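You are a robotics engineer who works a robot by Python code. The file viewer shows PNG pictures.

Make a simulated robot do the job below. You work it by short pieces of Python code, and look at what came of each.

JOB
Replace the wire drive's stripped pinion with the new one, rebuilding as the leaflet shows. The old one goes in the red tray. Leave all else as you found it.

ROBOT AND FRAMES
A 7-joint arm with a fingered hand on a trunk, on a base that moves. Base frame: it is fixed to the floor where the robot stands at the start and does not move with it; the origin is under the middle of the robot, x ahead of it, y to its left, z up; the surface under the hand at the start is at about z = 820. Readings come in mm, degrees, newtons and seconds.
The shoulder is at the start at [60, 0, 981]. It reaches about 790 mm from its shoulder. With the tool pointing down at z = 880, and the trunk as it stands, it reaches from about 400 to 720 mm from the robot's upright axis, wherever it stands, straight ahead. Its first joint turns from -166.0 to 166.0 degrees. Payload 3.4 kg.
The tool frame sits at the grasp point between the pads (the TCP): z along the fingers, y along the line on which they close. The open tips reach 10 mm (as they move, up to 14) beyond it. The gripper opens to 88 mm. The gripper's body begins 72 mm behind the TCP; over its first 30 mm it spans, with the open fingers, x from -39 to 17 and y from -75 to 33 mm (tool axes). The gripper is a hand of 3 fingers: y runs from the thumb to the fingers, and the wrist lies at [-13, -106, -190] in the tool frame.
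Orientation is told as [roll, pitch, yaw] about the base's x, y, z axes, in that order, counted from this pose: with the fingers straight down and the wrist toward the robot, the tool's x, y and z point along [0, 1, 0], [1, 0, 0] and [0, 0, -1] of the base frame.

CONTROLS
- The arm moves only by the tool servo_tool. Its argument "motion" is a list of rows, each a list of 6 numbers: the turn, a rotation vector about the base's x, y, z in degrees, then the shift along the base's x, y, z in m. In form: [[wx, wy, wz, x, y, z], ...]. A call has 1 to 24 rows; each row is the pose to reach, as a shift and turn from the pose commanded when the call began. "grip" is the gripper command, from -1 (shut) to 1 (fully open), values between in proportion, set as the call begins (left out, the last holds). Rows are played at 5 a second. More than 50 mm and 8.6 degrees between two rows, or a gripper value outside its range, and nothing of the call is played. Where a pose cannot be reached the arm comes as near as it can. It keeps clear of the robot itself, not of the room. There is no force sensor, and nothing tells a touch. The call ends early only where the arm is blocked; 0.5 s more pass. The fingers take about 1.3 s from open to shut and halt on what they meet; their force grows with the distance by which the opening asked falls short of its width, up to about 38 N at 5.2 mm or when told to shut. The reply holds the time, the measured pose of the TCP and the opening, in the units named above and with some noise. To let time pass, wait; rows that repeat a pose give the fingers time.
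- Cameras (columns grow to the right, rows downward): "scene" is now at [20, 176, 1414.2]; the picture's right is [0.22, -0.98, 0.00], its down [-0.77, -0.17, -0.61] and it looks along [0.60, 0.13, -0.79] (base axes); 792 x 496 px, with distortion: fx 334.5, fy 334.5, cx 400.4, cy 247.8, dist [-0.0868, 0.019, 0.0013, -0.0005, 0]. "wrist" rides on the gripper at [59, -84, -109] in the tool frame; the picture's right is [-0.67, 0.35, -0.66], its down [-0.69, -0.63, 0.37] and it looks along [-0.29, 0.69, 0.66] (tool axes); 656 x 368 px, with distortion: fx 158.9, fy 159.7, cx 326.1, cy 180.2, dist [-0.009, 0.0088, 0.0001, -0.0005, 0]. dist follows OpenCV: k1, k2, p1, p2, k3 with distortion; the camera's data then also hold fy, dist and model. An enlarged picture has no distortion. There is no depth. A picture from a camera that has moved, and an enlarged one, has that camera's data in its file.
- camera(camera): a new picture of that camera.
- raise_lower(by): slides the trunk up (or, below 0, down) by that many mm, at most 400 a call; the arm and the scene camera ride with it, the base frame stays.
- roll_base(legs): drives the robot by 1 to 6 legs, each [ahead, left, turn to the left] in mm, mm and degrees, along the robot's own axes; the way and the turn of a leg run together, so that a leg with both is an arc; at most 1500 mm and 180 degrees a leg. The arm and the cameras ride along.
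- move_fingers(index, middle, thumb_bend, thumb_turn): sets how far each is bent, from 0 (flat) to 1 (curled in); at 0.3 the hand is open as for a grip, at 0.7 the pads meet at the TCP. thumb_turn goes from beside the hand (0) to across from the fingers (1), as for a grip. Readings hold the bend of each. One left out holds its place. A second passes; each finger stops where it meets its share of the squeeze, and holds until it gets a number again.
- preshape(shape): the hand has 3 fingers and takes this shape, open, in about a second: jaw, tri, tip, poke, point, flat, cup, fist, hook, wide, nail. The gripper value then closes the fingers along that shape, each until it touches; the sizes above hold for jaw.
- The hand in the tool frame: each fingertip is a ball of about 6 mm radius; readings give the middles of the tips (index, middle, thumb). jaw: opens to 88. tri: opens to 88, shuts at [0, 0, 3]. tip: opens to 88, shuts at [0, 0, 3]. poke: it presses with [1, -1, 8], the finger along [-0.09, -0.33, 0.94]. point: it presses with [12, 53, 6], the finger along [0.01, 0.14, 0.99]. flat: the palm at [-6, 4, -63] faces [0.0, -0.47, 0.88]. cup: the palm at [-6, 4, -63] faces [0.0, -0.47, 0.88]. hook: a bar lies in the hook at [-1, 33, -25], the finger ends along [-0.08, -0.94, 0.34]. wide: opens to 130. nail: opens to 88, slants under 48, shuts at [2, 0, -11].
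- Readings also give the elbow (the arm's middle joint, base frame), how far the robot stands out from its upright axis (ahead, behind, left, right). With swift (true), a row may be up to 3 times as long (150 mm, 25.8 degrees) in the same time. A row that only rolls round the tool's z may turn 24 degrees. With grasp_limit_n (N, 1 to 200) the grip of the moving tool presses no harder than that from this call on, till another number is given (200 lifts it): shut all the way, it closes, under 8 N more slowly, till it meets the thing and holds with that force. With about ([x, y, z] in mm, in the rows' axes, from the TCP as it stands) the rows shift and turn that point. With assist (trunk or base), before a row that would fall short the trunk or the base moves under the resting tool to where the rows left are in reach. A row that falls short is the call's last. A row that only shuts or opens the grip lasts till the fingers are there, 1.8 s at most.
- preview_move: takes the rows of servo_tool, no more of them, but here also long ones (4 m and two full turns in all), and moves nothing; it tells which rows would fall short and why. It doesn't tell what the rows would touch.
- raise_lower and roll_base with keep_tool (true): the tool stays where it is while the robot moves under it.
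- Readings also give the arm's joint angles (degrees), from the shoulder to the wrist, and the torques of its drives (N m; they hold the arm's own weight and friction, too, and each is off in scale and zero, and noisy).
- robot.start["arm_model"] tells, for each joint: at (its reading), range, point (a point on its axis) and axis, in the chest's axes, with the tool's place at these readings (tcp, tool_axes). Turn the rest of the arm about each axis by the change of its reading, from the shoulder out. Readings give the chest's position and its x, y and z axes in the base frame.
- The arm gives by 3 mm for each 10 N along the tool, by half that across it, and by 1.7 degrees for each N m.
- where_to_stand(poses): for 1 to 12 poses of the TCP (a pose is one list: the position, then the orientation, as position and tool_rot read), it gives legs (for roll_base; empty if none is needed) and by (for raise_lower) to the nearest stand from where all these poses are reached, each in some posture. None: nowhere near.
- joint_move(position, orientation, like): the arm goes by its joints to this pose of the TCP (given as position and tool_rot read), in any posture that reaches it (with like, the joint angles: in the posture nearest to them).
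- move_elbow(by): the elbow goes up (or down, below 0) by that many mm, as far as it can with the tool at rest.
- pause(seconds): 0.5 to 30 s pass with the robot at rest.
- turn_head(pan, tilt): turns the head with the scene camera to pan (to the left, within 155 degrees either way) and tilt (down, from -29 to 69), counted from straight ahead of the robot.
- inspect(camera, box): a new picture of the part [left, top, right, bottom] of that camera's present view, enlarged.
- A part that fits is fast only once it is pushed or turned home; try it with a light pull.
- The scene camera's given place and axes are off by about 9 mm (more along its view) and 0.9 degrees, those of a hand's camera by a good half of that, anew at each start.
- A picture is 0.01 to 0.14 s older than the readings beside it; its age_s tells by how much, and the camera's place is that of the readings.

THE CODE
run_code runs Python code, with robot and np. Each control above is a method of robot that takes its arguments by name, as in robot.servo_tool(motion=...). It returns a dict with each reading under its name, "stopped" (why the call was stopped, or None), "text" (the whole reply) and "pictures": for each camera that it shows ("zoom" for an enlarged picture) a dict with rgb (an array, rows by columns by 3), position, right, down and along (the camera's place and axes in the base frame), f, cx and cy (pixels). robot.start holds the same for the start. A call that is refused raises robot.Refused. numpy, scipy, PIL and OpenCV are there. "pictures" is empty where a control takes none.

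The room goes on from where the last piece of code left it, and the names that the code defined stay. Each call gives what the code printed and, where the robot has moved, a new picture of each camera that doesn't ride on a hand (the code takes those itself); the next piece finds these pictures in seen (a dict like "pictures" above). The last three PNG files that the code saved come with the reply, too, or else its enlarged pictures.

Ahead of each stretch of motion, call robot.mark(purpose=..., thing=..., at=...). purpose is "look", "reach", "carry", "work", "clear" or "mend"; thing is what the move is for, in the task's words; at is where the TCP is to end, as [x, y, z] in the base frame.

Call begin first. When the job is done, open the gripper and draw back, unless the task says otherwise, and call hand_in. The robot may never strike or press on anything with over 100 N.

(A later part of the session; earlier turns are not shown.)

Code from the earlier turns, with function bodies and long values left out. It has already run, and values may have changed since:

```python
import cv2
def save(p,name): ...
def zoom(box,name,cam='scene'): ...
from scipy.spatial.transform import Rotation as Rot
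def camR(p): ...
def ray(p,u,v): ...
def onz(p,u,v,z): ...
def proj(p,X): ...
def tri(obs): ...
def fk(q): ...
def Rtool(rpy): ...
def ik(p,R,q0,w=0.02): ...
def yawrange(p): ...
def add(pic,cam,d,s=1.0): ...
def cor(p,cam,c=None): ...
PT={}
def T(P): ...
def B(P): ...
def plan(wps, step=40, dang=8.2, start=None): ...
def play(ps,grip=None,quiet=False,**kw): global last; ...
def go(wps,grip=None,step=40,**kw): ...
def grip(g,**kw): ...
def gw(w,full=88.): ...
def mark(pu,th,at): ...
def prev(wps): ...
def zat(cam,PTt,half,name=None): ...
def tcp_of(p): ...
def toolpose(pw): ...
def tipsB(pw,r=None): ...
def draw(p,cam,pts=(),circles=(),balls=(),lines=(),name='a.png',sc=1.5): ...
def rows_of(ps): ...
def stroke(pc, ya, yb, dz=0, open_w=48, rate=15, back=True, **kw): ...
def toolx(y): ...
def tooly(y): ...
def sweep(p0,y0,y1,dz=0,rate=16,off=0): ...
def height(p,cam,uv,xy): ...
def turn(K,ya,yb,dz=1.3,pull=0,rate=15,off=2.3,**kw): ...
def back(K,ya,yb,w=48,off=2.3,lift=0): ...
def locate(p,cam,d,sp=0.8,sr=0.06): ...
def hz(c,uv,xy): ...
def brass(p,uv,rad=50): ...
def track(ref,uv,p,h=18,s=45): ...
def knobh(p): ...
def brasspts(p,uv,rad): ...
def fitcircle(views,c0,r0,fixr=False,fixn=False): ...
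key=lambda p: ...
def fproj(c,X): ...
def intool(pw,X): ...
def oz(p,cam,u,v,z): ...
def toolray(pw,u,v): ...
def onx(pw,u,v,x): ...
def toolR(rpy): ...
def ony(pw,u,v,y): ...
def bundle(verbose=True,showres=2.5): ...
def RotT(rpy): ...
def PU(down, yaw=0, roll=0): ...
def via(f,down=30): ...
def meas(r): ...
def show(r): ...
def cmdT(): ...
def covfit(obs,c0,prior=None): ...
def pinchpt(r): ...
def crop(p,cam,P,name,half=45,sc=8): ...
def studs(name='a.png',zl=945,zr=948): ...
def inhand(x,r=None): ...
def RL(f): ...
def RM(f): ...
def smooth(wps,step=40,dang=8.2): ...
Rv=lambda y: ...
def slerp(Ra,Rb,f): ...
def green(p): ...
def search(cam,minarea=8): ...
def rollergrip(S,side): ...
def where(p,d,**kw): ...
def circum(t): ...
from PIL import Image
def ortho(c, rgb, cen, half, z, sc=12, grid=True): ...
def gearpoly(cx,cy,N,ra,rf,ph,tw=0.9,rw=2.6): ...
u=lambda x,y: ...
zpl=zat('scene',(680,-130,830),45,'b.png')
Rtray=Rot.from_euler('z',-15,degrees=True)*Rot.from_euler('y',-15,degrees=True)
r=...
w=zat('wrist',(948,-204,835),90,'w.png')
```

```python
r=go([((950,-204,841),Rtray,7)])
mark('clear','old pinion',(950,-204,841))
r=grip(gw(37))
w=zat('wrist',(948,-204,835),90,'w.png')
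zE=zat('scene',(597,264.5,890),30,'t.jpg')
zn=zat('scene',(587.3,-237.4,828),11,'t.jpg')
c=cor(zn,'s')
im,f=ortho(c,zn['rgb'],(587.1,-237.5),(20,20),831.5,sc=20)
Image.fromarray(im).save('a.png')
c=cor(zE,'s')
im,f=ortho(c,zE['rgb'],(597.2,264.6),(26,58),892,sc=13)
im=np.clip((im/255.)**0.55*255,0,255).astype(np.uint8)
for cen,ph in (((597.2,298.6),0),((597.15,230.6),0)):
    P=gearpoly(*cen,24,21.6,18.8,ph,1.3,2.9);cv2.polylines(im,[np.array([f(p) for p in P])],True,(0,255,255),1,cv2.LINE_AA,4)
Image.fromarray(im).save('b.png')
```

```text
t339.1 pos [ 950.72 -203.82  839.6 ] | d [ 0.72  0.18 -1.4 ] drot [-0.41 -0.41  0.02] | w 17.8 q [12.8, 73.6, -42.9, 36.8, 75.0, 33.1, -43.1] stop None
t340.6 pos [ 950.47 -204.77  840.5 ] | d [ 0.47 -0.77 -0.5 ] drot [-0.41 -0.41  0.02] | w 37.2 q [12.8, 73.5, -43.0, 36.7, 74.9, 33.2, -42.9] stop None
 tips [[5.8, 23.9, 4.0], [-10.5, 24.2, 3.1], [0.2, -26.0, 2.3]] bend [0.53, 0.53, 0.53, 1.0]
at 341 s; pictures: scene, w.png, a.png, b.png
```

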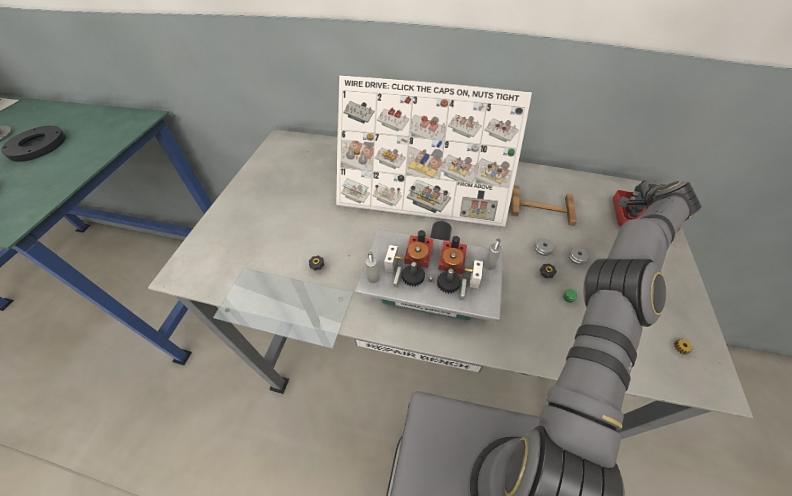

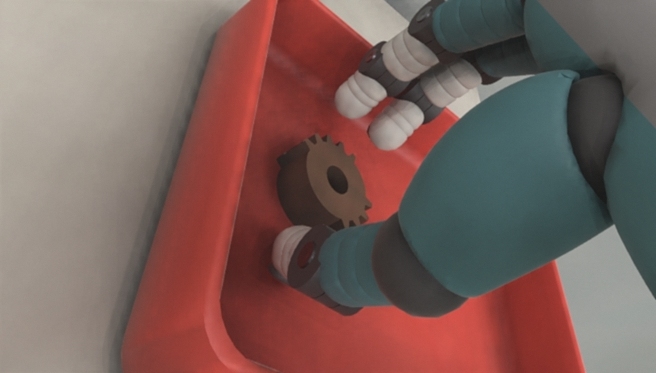

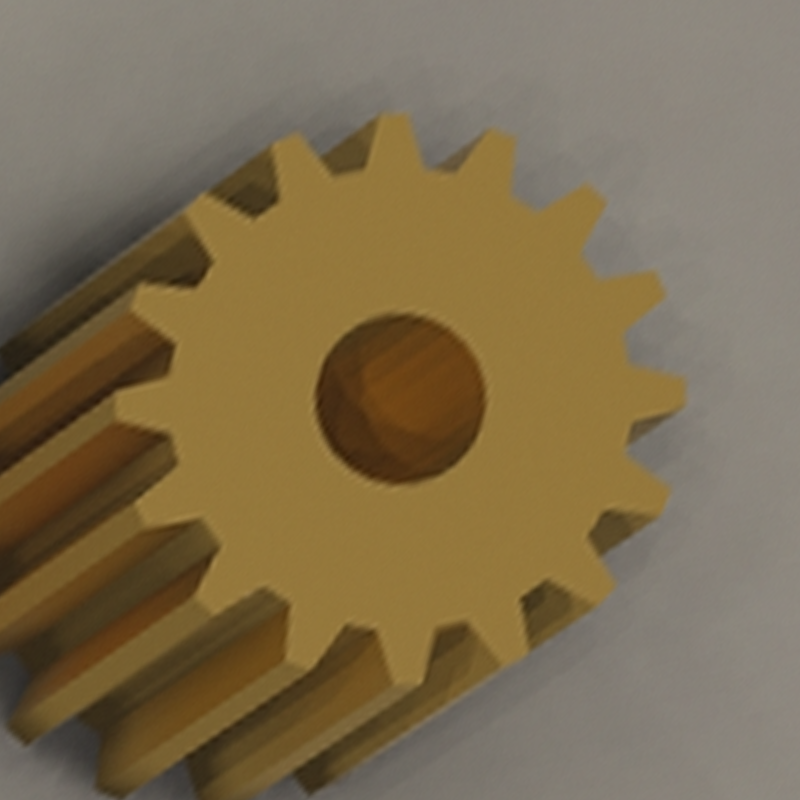

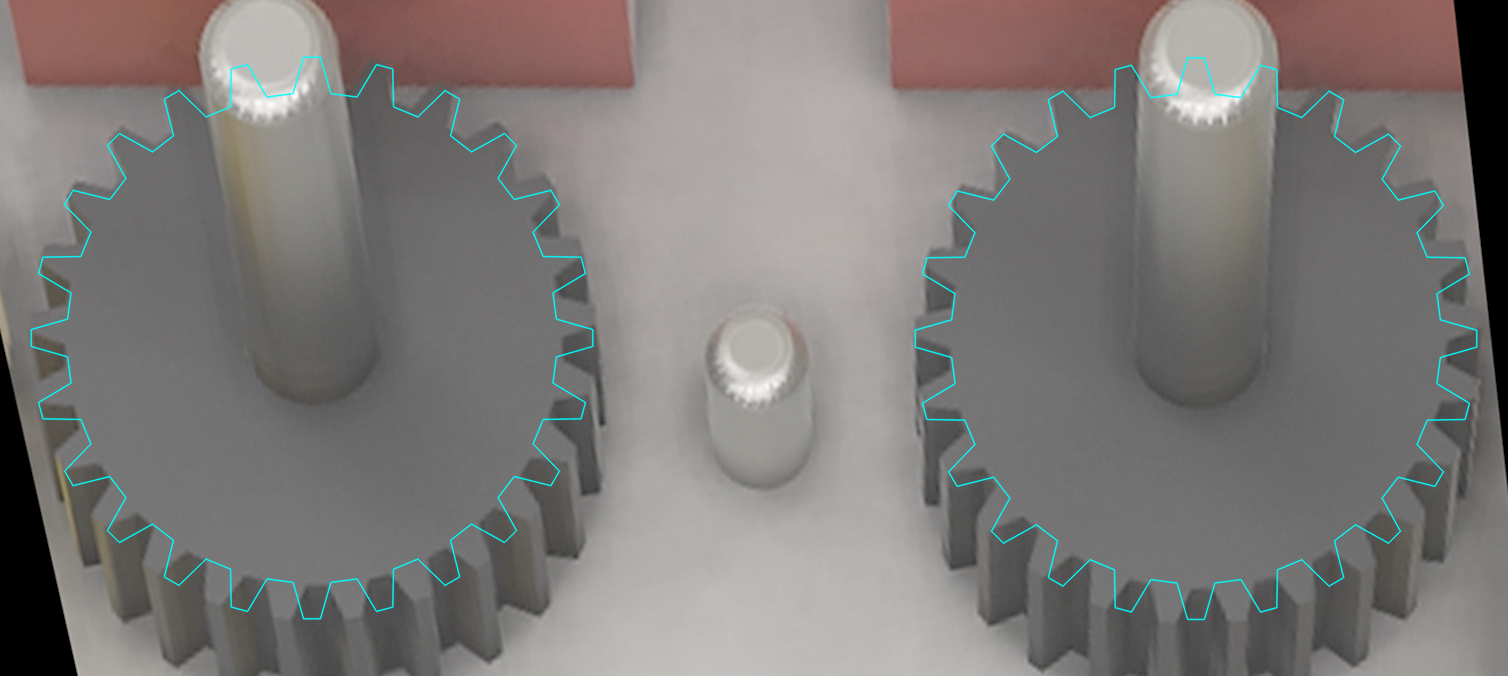

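```python
c=cor(zE,'s')
im,f=ortho(c,zE['rgb'],(597.2,264.6),(26,58),892,sc=13)
im=np.clip((im/255.)**0.55*255,0,255).astype(np.uint8)
for cen,ph in (((597.2,298.5),-90+1.5),((597.15,230.4),90-1.5)):
    P=gearpoly(*cen,26,21.6,18.8,ph,1.3,2.9);cv2.polylines(im,[np.array([f(p) for p in P])],True,(0,255,255),1,cv2.LINE_AA,4)
P=gearpoly(597.2,264.5,16,14.3,11.5,11.25,1.3,2.9);cv2.polylines(im,[np.array([f(p) for p in P])],True,(255,255,0),1,cv2.LINE_AA,4)
Image.fromarray(im).save('b.png')
for y in (35,57.5,80):
    prev([((935,-200,890),Rtray),((700,-235,900),y-10),((587,-237,870),y),((587,-237,829),y),((587,-200,900),y+10),((590,100,990),150),((596,264,930),180)])
```

```text
every row is in reach
fingertips at the last pose, as now bent (base frame): [[607.0, 162.0, 926.0], [609.0, 178.0, 927.0], [657.0, 160.0, 928.0]]
every row is in reach
fingertips at the last pose, as now bent (base frame): [[607.0, 162.0, 926.0], [609.0, 178.0, 927.0], [657.0, 160.0, 928.0]]
every row is in reach
fingertips at the last pose, as now bent (base frame): [[607.0, 162.0, 926.0], [609.0, 178.0, 927.0], [657.0, 160.0, 928.0]]
at 341 s; pictures: scene, b.png
```

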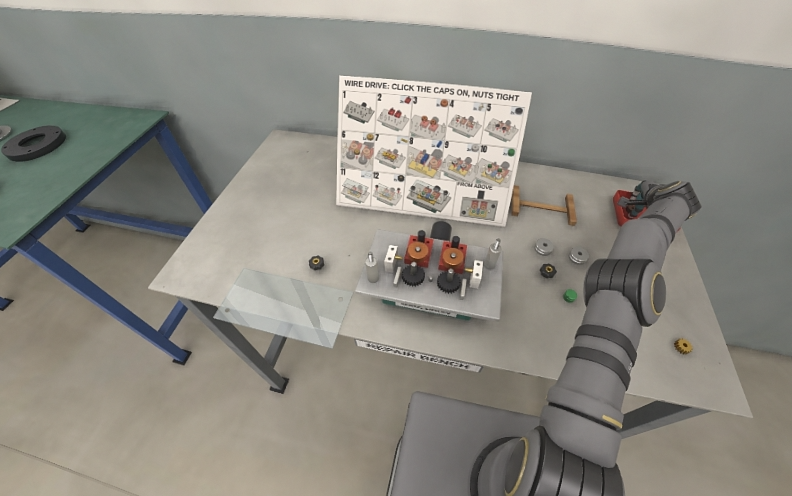

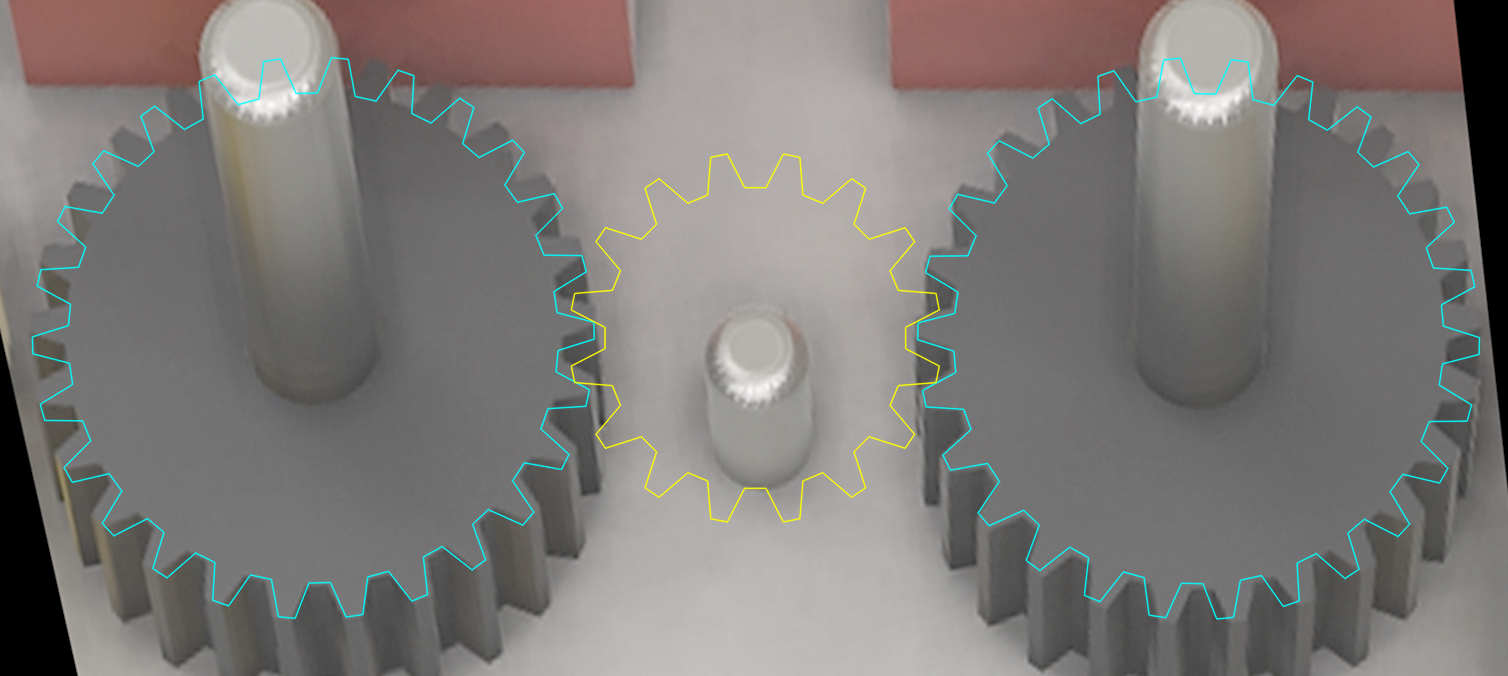

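```python
zE2=zat('scene',(597,264.5,890),26,'t.jpg')
c=cor(zE2,'s')
im,f=ortho(c,zE2['rgb'],(597.2,264.6),(26,48),892,sc=16)
g=cv2.GaussianBlur(im.astype(np.float32).mean(2),(0,0),1.2)
Image.fromarray(np.clip((g-20)/(90-20)*255,0,255).astype(np.uint8)).save('b.png')
```

```text
at 341 s; pictures: b.png
```

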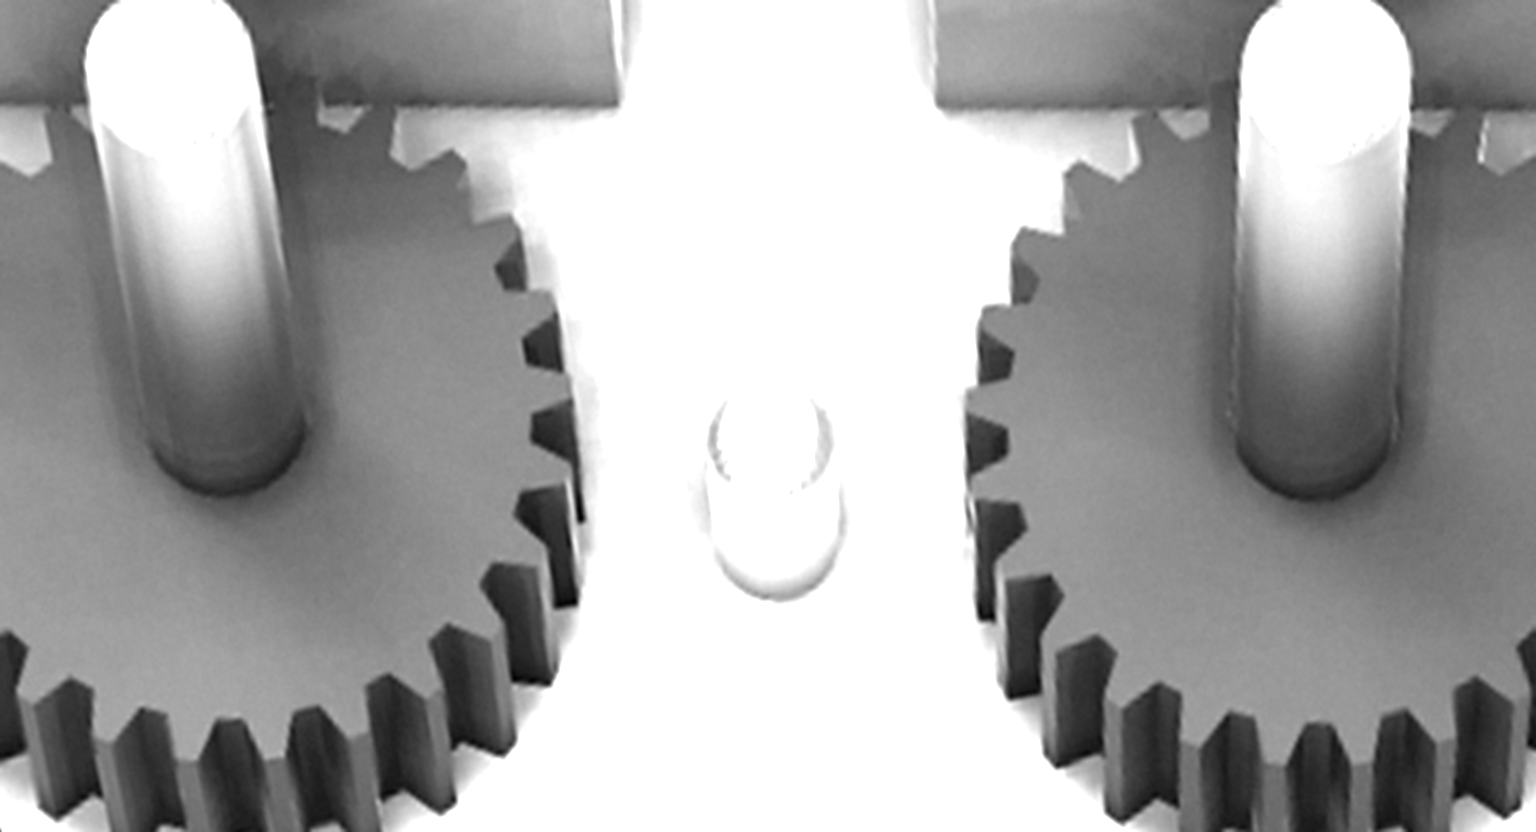

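```python
print(toolx(48.1),tooly(48.1))
NP=np.array([587.15,-237.55,831.])
G=NP+1.7*np.array(toolx(48.1))+0.8*np.array(tooly(48.1))
mark('clear','old pinion',(938,-200,885))
ps=plan([((938,-200,885),Rtray,25)])
play(ps,quiet=True)
mark('reach','new pinion',G)
r=go([((800,-225,905),10,40),((G[0]+25,G[1],885),45,40),((G[0],G[1],860),48.1,20),((G[0],G[1],846),48.1,8)],grip=gw(39))
w=zat('wrist',NP,55,'w.png');print(tcp_of(w),G)
z=zat('scene',(945,-220,840),45,'a.png')
```

```text
[-0.74  0.67  0.  ] [0.67 0.74 0.  ]
t344.7 pos [ 587.18 -235.35  844.3 ] | d [ 0.76  0.47 -1.7 ] drot [ 0.02 -0.42 -0.1 ] | w 38.5 q [29.2, 42.8, -42.6, 87.6, 60.5, 87.1, -135.5] stop None
(array([ 587.45, -235.2 ,  845.32]), array([-0.23, -0.35, 48.24])) [ 586.42 -235.82  831.  ]
at 345 s; pictures: scene, w.png, a.png
```

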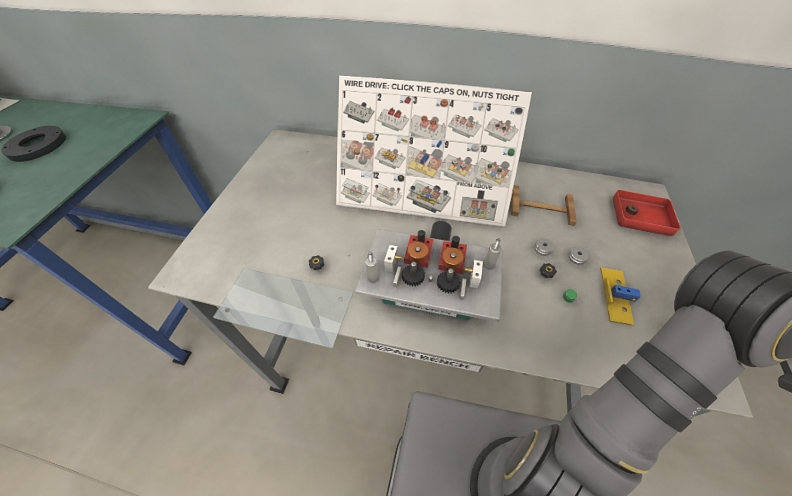

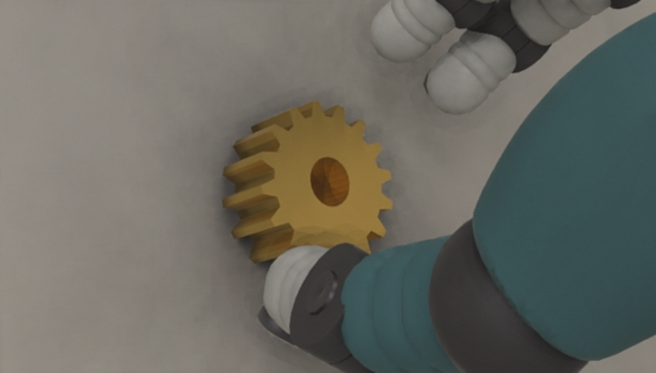

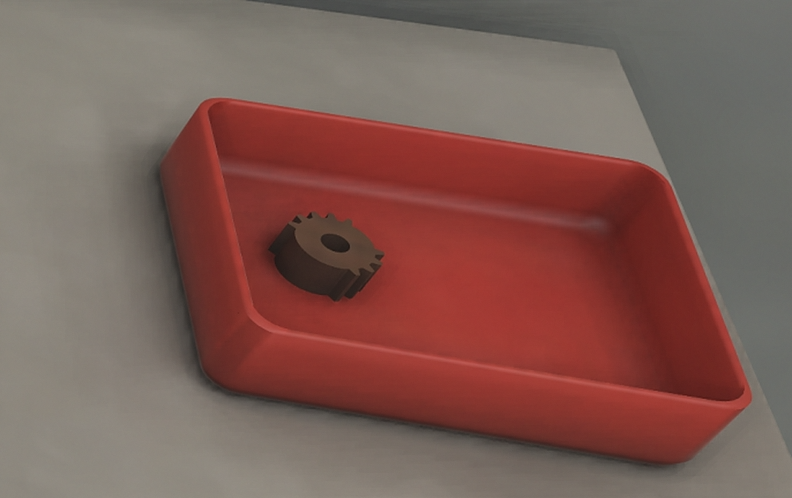

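```python
P=oz(w,'w',330,181,831.5);print(P,intool(w,P))
d=np.array([-1.7,-0.8])-intool(w,P)[:2]
print(d)
G2=G-d[0]*np.array(toolx(48.1))-d[1]*np.array(tooly(48.1));print(G2)
if np.linalg.norm(d)<3:
    G2=(G+G2)/2+0.25*(G2-G)
    r=go([((G2[0],G2[1],831.7),48.1,5)])
    w=zat('wrist',NP,55,'w0.png');print(tcp_of(w))
    r=grip(-1,grasp_limit_n=8)
    w=zat('wrist',NP,55,'w.png');print(tcp_of(w))
```

```text
[ 587.11 -236.87  831.5 ] [-0.8  -1.55 13.84]
[-0.9   0.75]
[ 585.25 -235.78  831.  ]
t345.8 pos [ 586.58 -236.66  831.4 ] | d [ 1.04 -0.87 -0.3 ] drot [ 0.03 -0.56  0.1 ] | w 38.5 q [30.0, 44.1, -41.7, 88.1, 61.1, 85.9, -137.0] stop None
(array([ 586.  , -235.76,  831.37]), array([-0.43, -0.44, 48.21]))
t347.3 pos [ 586.4  -236.79  831.5 ] | d [ 0.86 -1.   -0.2 ] drot [ 0.03 -0.56 -0.  ] | w 16.4 q [30.0, 44.1, -41.8, 88.1, 61.1, 85.9, -137.0] stop None
 tips [[5.9, 12.7, 4.3], [-10.4, 14.0, 2.9], [-0.6, -19.4, 2.7]] bend [0.63, 0.63, 0.6, 1.0]
(array([ 585.88, -235.84,  831.54]), array([-0.42, -0.43, 48.18]))
at 347 s; pictures: scene, w0.png, w.png
```

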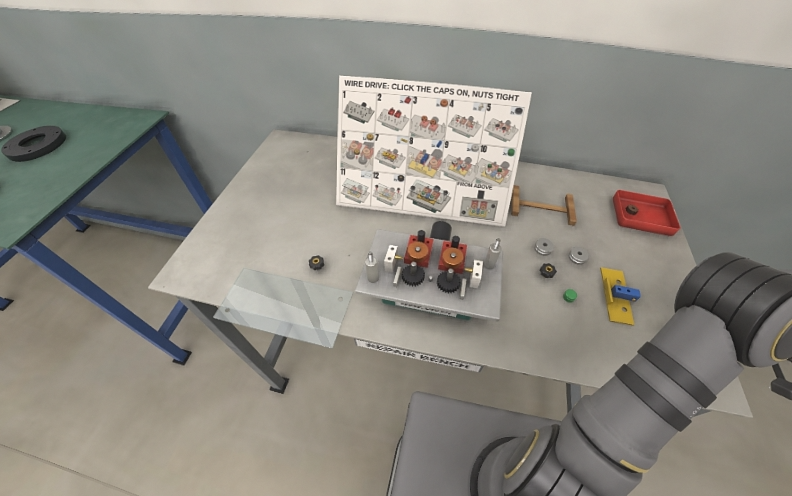

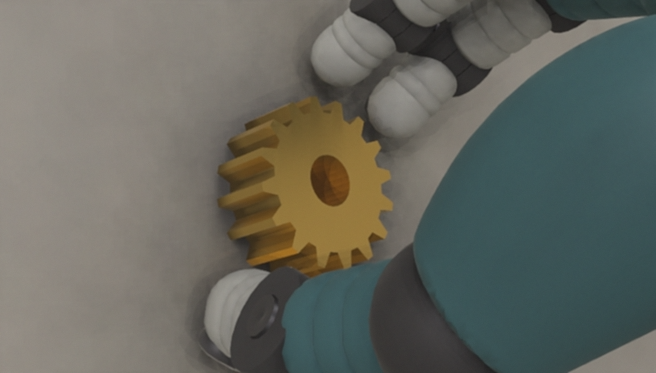

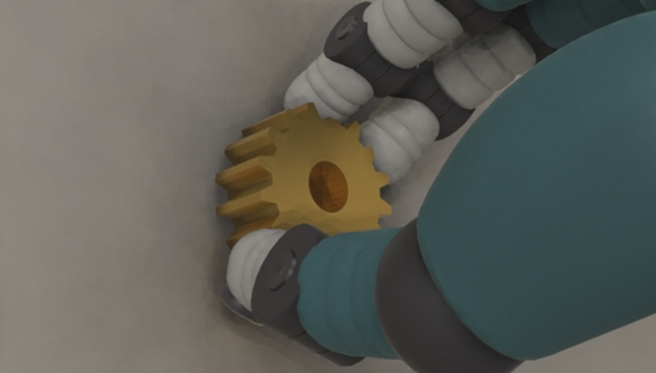

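```python
mark('carry','new pinion',(596,263,892))
r=go([((G2[0],G2[1],850),48.1,8),((588,-190,905),65,35),((590,60,970),140,38),((595,235,965),176,35),((595.3,263,935),180,18),((595.3,263,912),180,8)])
print(r['fingertips'])
w=zat('wrist',(597,264.5,900),55,'w.png');print(tcp_of(w))
z=zat('scene',(597,264.5,900),24,'a.png')
```

```text
t354.4 pos [597.14 263.56 911.1 ] | d [ 1.84  0.56 -0.9 ] drot [0.2 0.1 0.3] | w 15.9 q [-30.5, 29.3, -5.7, 83.9, 17.7, 101.1, -157.6] stop None
[[5.4, 12.6, 4.0], [-8.6, 14.5, 4.4], [-0.5, -18.1, 2.7]]
(array([597.28, 263.13, 910.17]), array([  -0.14,    0.1 , -179.7 ]))
at 354 s; pictures: scene, w.png, a.png
```

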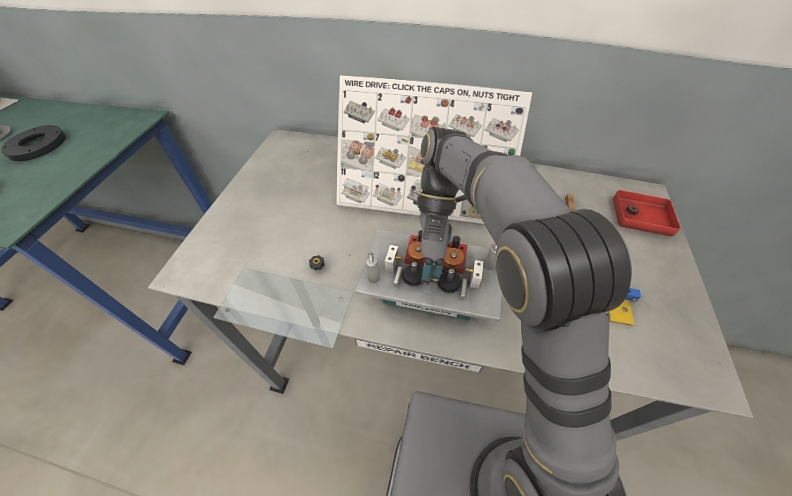

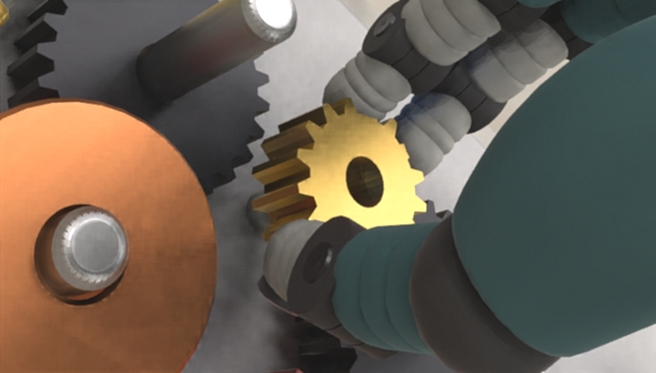

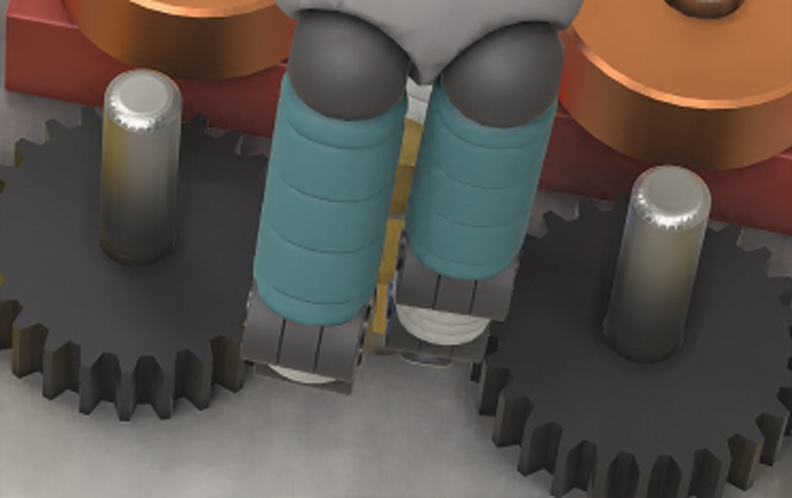

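```python
w2=zat('wrist',(612,235,910),110,'w.png')
c=cor(w2,'w')
for n in ('shR','opinR','wh1','wh2','opinL'): print(n,proj(c,PT[n]))
w3=zat('wrist',(597,264.5,910),28,'a.png')
```

```text
shR [[366.63 126.43]]
opinR [[275.01 247.18]]
wh1 [[205.25  33.86]]
wh2 [[133.83  87.08]]
opinL [[455.31 394.87]]
at 354 s; pictures: w.png, a.png
```

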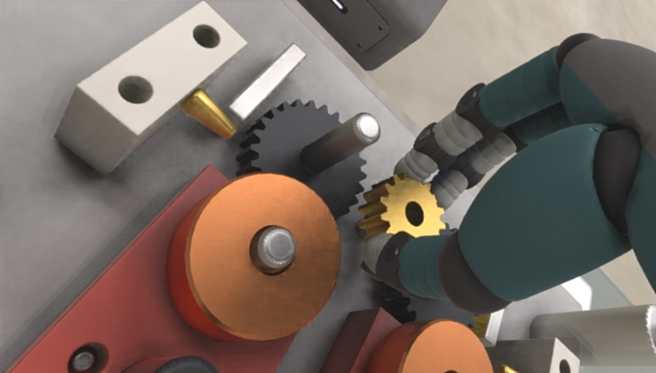

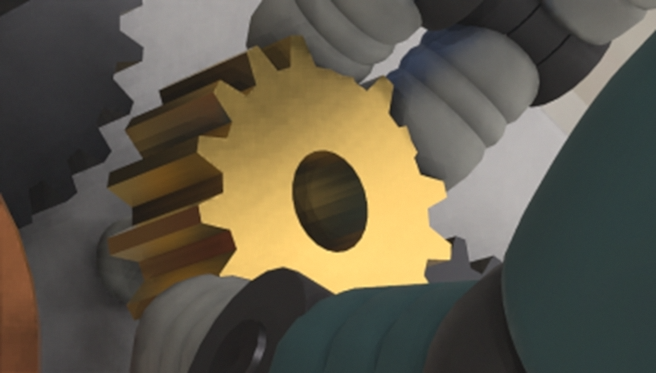

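```python
t,c2=where(w2,{'shR':(367,126.5),'opinR':(278,246),'wh1':(206,36),'wh2':(135.5,89.5)},sp=1.5,sr=0.15)
dpos=c2['position']-cor(w2,'w')['position']
from scipy.optimize import least_squares
def pinfit(c,top,bot,hole,x0):
    def mod(x,k,z,r=14.3):
        t=np.radians(x[5]+22.5*k);return x[:3]+Rot.from_euler('xy',x[3:5],degrees=True).apply([r*np.cos(t),r*np.sin(t),z])
    def res(x):
        e=[proj(c,B(mod(x,k,0)))[0]-uv for k,uv in top.items()]+[proj(c,B(mod(x,k,-12)))[0]-uv for k,uv in bot.items()]+[2*(proj(c,B(x[:3]))[0]-hole)]
        return np.r_[np.ravel(e),(x[2]-x0[2])*3]
    best=min((least_squares(res,np.r_[x0,0,0,p]) for p in range(0,360,60)),key=lambda s:s.cost);return best.x,best.fun
# same camera correction for the close picture
s=least_squares(lambda x:np.r_[cor(cor(w2,'w'),'w',x)['position']-c2['position'],100*(camR(cor(cor(w2,'w'),'w',x))-camR(c2)).ravel()],np.zeros(6))
c3=cor(cor(w3,'w'),'w',s.x)
x,f_=pinfit(c3,{0:(296,38),1:(253,49),2:(218,88),3:(199,146),4:(201,211),-2:(385,84),-4:(443,190),-5:(450,250)},{1:(161,96),2:(126,131),3:(109,184),4:(109,248)},np.array([330,201]),[597,264.5,t[2]])
print(x,x[5]%22.5,f_)
print('bottom centre',x[:3]+Rot.from_euler('xy',x[3:5],degrees=True).apply([0,0,-12]))
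```

```text
locate [-0.05 -0.23 -0.96  0.05 -0.02 -0.16] [ 0.03  0.36 -1.35  0.99  0.6  -0.5   0.73 -0.8 ]
 TCP by picture [597.82 262.67 910.86]
[ 598.3   265.04  910.58   -0.59   -3.89 -136.69] 20.81389858734434 [-2.03  0.24 -2.85  1.59 -1.61 -0.89  0.05 -2.16  1.37  1.35 -0.14 -1.16 -0.12  0.9  -0.28  2.68  1.04 -2.86  1.42 -1.86 -0.25  0.22  1.37  2.14  1.02 -0.16
 -0.84]
bottom centre [599.11 264.91 898.61]
at 354 s; pictures: none, as the robot has not moved
```

```python
Rp=Rot.from_euler('y',3,degrees=True)*Rot.from_euler('z',180,degrees=True)
r=go([((593.9,262.7,905.5),Rp,3.3)])
w2=zat('wrist',(612,235,910),110,'w.png')
c=cor(w2,'w')
for n in ('shR','opinR','wh1','wh2'): print(n,proj(c,PT[n]))
w3=zat('wrist',(597,264.5,903),28,'a.png');print(tcp_of(w3))
```

```text
t355.4 pos [595.56 262.09 905.9 ] | d [ 1.66 -0.61  0.4 ] drot [-0.1   0.1   0.31] | w 15.9 q [-29.8, 31.7, -5.4, 82.4, 18.5, 103.2, -157.9] stop None
shR [[369.19 123.38]]
opinR [[280.53 247.75]]
wh1 [[202.92  28.23]]
wh2 [[131.13  80.56]]
(array([595.14, 262.09, 904.9 ]), array([   0.07,   -3.04, -179.69]))
at 355 s; pictures: scene, w.png, a.png
```

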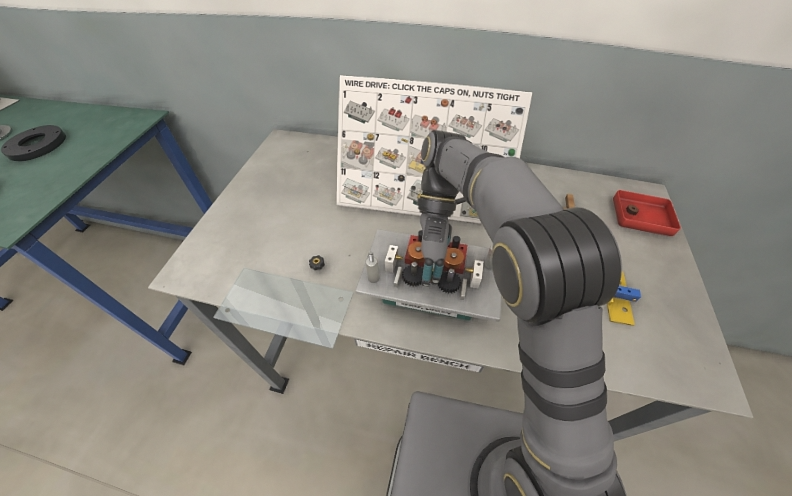

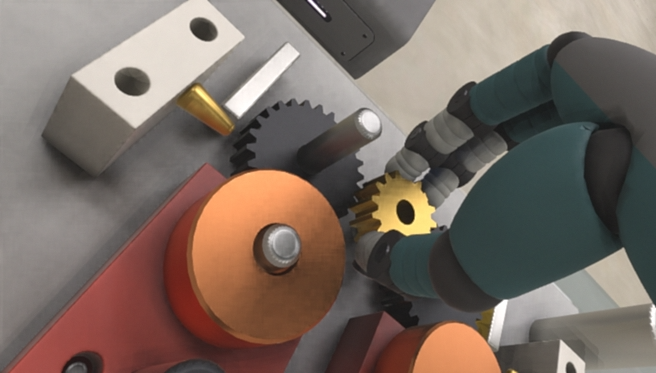

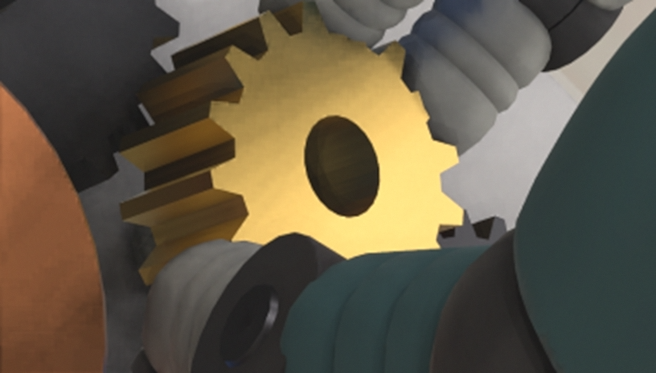

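```python
def samecam(wa,ca,wb):
    s=least_squares(lambda x:np.r_[cor(cor(wa,'w'),'w',x)['position']-ca['position'],100*(camR(cor(cor(wa,'w'),'w',x))-camR(ca)).ravel()],np.zeros(6))
    return cor(cor(wb,'w'),'w',s.x)
t,c2=where(w2,{'shR':(370,121.5),'opinR':(283.5,244.5),'wh1':(203.5,29),'wh2':(132.5,81.5)},sp=1.5,sr=0.15)
c3=samecam(w2,c2,w3)
x,f_=pinfit(c3,{1:(265,14),2:(230,54),3:(211,111),4:(213,176),-2:(397,47),-4:(455,154),-5:(463,216)},{1:(173,61),2:(138,96),3:(121,150),4:(121,213)},np.array([342,166]),[597,264.5,t[2]-0.3])
print(x,x[5]%22.5)
print('bottom centre',x[:3]+Rot.from_euler('xy',x[3:5],degrees=True).apply([0,0,-12]))
```

```text
locate [-0.06  0.17 -0.86  0.08 -0.02 -0.21] [-0.41  0.74 -1.26  1.24  0.66 -0.74  0.95 -1.09]
 TCP by picture [595.89 261.92 905.33]
[596.41 264.29 905.    -0.71  -0.71 223.45] 20.946080507933004
bottom centre [596.56 264.14 893.  ]
at 355 s; pictures: none, as the robot has not moved
```

```python
r=go([((594.5,263.3,902.5),Rp,3),((594.5,263.3,892.3),Rp,2.6)])
print(r['fingertips'])
w3=zat('wrist',(597,264.5,892),40,'w.png');print(tcp_of(w3))
z=zat('scene',(597,264.5,890),24,'a.png')
```

```text
t357.0 pos [594.54 262.74 891.9 ] | d [ 0.04 -0.56 -0.4 ] drot [-0.1   0.1   0.31] | w 17.3 q [-29.7, 32.8, -5.2, 83.3, 18.4, 101.2, -158.3] stop None
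[[5.4, 12.6, 4.0], [-9.1, 12.9, 3.4], [0.5, -18.3, 2.4]]
(array([595.49, 264.16, 891.27]), array([   0.04,   -2.94, -179.6 ]))
at 357 s; pictures: scene, w.png, a.png
```

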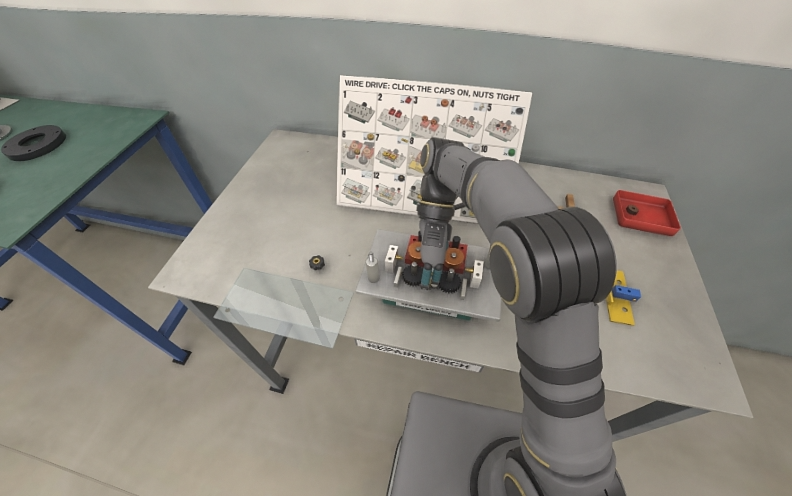

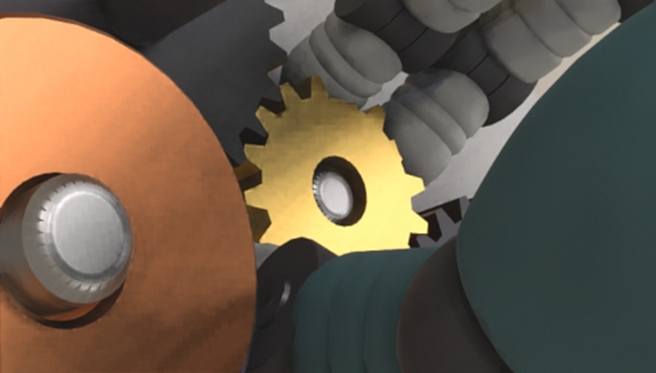

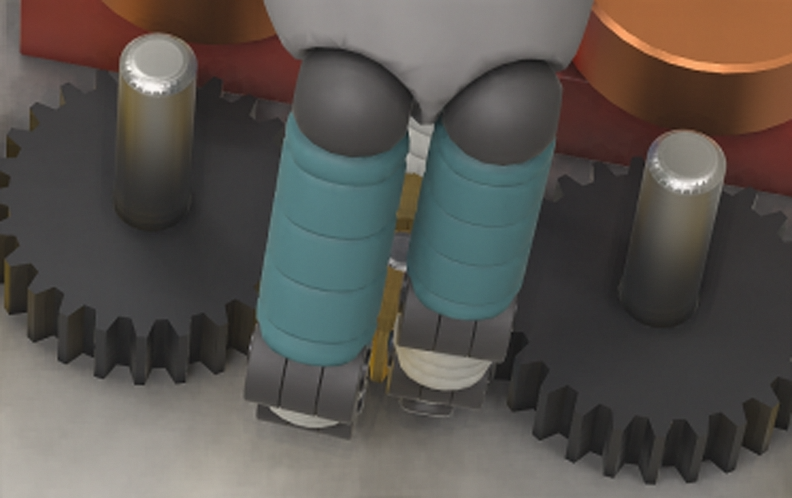

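```python
r=go([((594.7,263.3,891.2),Rp,2)],quiet=True)
mark('clear','new pinion',(595,263.5,935))
r=grip(gw(35))
r=go([((594.8,263.6,912),Rp,8),((595,260,950),178,20),((600,215,985),166,35)])
z=zat('scene',(597,264.5,890),24,'a.png')
c=cor(z,'s')
im,f=ortho(c,z['rgb'],(597.2,264.6),(22,34),892,sc=18)
Image.fromarray(np.clip((im/255.)**0.6*255,0,255).astype(np.uint8)).save('b.png')
for uv,zz in (((375,204),842.8),((456,221),842.8),((371,147),823.5),((421,371),823.5),((402,60),823.5),((550,212),842.8),((563,270),842.8)): print(oz(zpl,'s',*uv,zz))
```

```text
t359.5 pos [595.63 262.91 891.3 ] | d [ 0.93 -0.39  0.1 ] drot [0.  0.  0.4] | w 37.2 q [-29.7, 33.0, -5.2, 83.1, 18.3, 101.1, -158.3] stop None
 tips [[4.7, 22.8, 4.2], [-10.6, 22.5, 4.2], [-0.4, -27.9, 2.9]] bend [0.54, 0.54, 0.51, 1.0]
t361.5 pos [600.52 214.57 985.  ] | d [ 0.52 -0.43  0.  ] drot [ 0.12  0.07 -0.1 ] | w 33.4 q [-26.0, 20.5, -11.5, 83.2, 22.0, 109.5, -150.6] stop None
[ 683.2  -120.57  842.8 ]
[ 682.35 -139.59  842.8 ]
[ 716.28 -135.05  823.5 ]
[ 648.47 -134.82  823.5 ]
[ 747.94 -148.58  823.5 ]
[ 690.35 -163.35  842.8 ]
[ 673.08 -162.67  842.8 ]
at 362 s; pictures: scene, a.png, b.png
```

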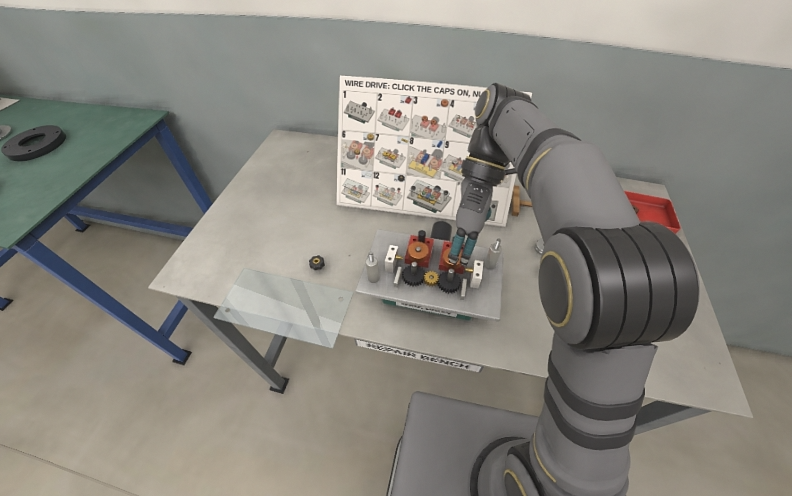

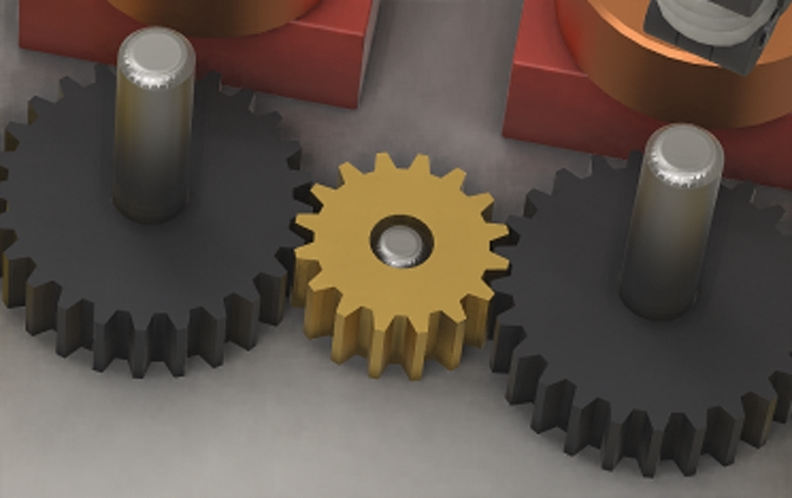

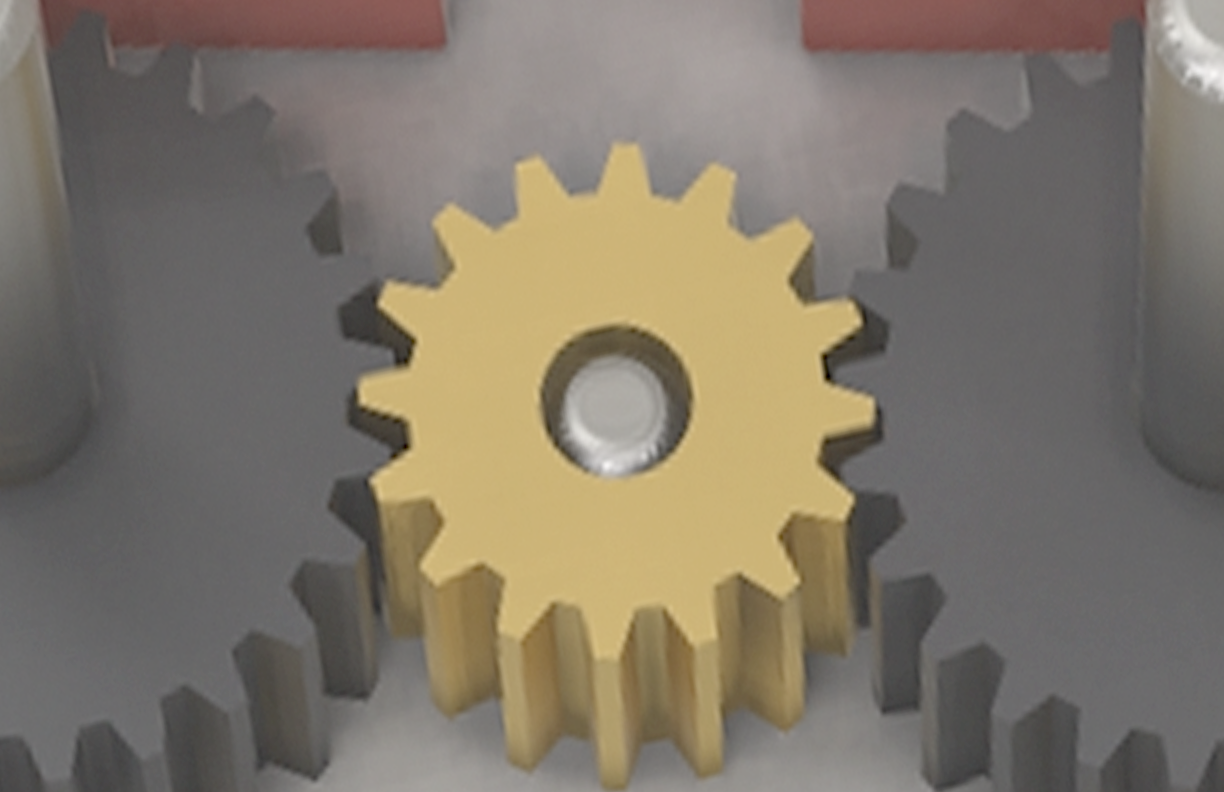

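```python
mark('reach','yellow plate with blue guide',(681.3,-131.3,837))
r=go([((630,100,990),140,38),((672,-90,925),100,38),((681,-131,880),90,25),((681,-131,858),90,11)],grip=gw(76))
w=zat('wrist',(680,-130,830),85,'w.png');print(tcp_of(w))
c=cor(w,'w')
for P in [(683.2,-120.57,842.8),(682.35,-139.59,842.8),(648.47,-134.82,823.5)]:print(proj(c,B(np.array(P))))
```

```text
t365.7 pos [ 680.23 -132.45  857.5 ] | d [-0.77 -1.45 -0.5 ] drot [ 0.  -0.1  0.2] | w 77.5 q [19.1, 48.7, -31.5, 68.7, 47.6, 98.7, -143.3] stop None
(array([ 682.54, -131.89,  857.66]), array([-0.15, -0.01, 90.24]))
[[376.   157.01]]
[[345.35 209.25]]
[[224.71 131.74]]
at 366 s; pictures: scene, w.png
```

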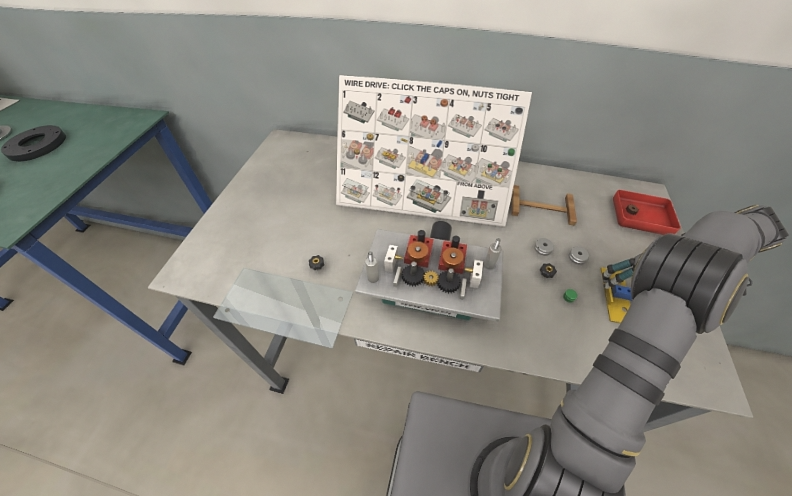

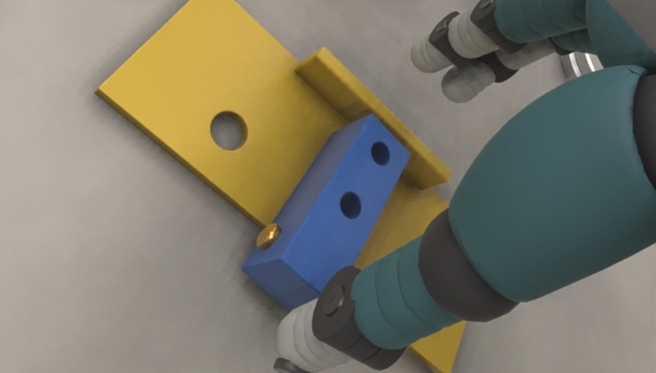

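```python
h1=oz(w,'w',380,153,842.8);h2=oz(w,'w',350,205,842.8);h3=oz(w,'w',228,130,823.5)
for h in (h1,h2,h3):print(h,intool(w,h))
end=h2+(h2-h1)/np.linalg.norm(h2-h1)*23;print(end,intool(w,end))
for uv in ((244,268),(320,299),(372,114),(410,156)):P=oz(w,'w',*uv,842.8);print(P,intool(w,P))
```

```text
[ 683.74 -118.57  842.8 ] [-1.21 13.31 14.88]
[ 682.97 -137.72  842.8 ] [-0.37 -5.83 14.87]
[ 648.89 -133.78  823.5 ] [33.75 -1.75 34.08]
[ 682.06 -160.7   842.8 ] [  0.65 -28.81  14.86]
[ 666.97 -167.57  842.8 ] [ 15.76 -35.61  14.82]
[ 687.51 -162.19  842.8 ] [ -4.8  -30.32  14.88]
[ 675.58 -110.32  842.8 ] [ 6.91 21.6  14.86]
[ 693.04 -111.74  842.8 ] [-10.54  20.11  14.9 ]
at 366 s; pictures: none, as the robot has not moved
```

```python
r=go([((681,-129.4,837.2),90,7)])
r=grip(-1,grasp_limit_n=10)
w=zat('wrist',(680,-130,830),85,'w0.png');print(tcp_of(w))
mark('carry','yellow plate with blue guide',(594,264,912.5))
r=go([((681,-129.4,852),90,5)])
print(r['fingertips'])
w=zat('wrist',(680,-130,845),85,'w.png');print(tcp_of(w))
```

```text
t366.8 pos [ 682.34 -130.49  837.  ] | d [ 1.34 -1.09 -0.2 ] drot [ 0.1 -0.1  0.3] | w 77.5 q [19.0, 50.1, -30.7, 70.2, 47.9, 96.0, -144.6] stop None
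t372.0 pos [ 681.94 -130.55  837.2 ] | d [ 0.94 -1.15  0.  ] drot [ 0.1 -0.1  0.3] | w 56.5 q [19.1, 50.1, -30.7, 70.3, 47.8, 96.1, -144.6] stop None
 tips [[4.8, 34.2, 1.9], [-9.0, 35.9, 3.7], [0.3, -35.1, 1.4]] bend [0.44, 0.44, 0.45, 0.99]
(array([ 680.45, -129.08,  836.79]), array([-0.02, -0.06, 90.4 ]))
t373.6 pos [ 682.43 -128.55  852.2 ] | d [1.43 0.85 0.2 ] drot [ 0.  -0.1  0.2] | w 56.5 q [19.1, 48.7, -30.7, 69.7, 47.3, 97.5, -143.5] stop None
[[4.8, 34.2, 1.9], [-9.0, 35.9, 3.7], [0.3, -35.1, 1.4]]
(array([ 682.15, -130.32,  852.44]), array([-0.07,  0.08, 90.13]))
at 374 s; pictures: scene, w0.png, w.png
```

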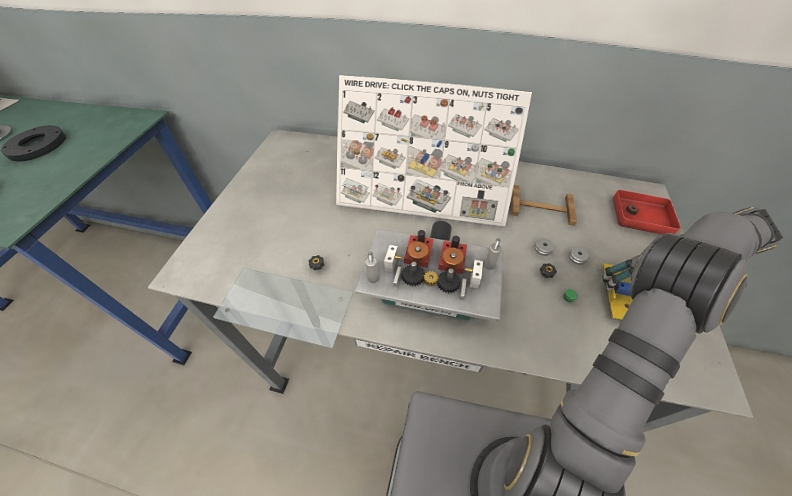

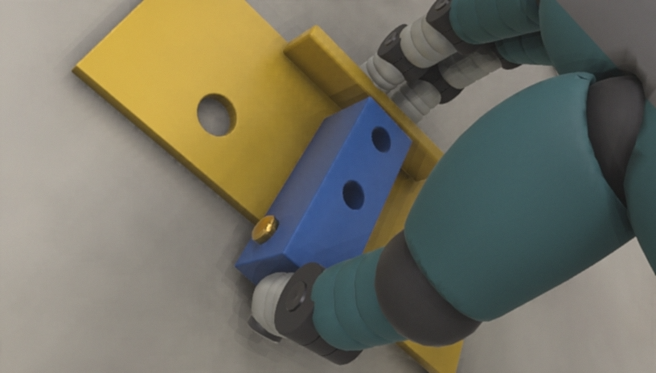

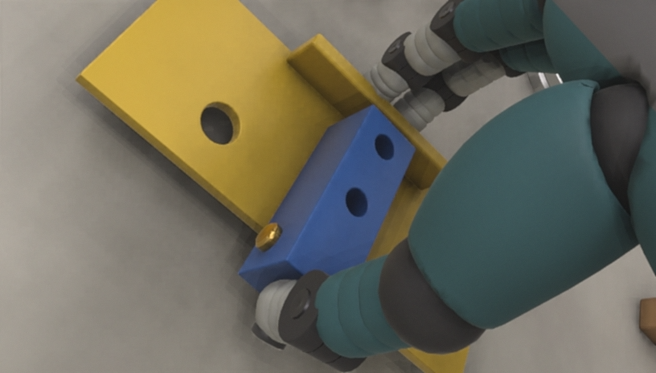

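```python
r=go([((680,-125,890),90,20),((672,-75,945),101,30),((640,100,1005),138,30),((598,245,1003),174,30),((594.5,263.5,975),180,16),((594.5,263.5,950),180,9)])
print(r['fingertips'])
z=zat('scene',(590,264.5,930),48,'a.png')
w=zat('wrist',(597,250,930),80,'w.png');print(tcp_of(w))
```

```text
t381.7 pos [596.16 264.62 947.9 ] | d [ 1.66  1.12 -2.1 ] drot [0.1 0.2 0.2] | w 56.6 q [-32.1, 27.3, -7.6, 79.8, 18.8, 107.3, -155.9] stop None
[[5.7, 34.4, 3.5], [-9.0, 35.9, 3.7], [0.3, -35.1, 1.4]]
(array([596.72, 264.4 , 949.44]), array([  -0.12,   -0.09, -179.64]))
at 383 s; pictures: scene, a.png, w.png
```

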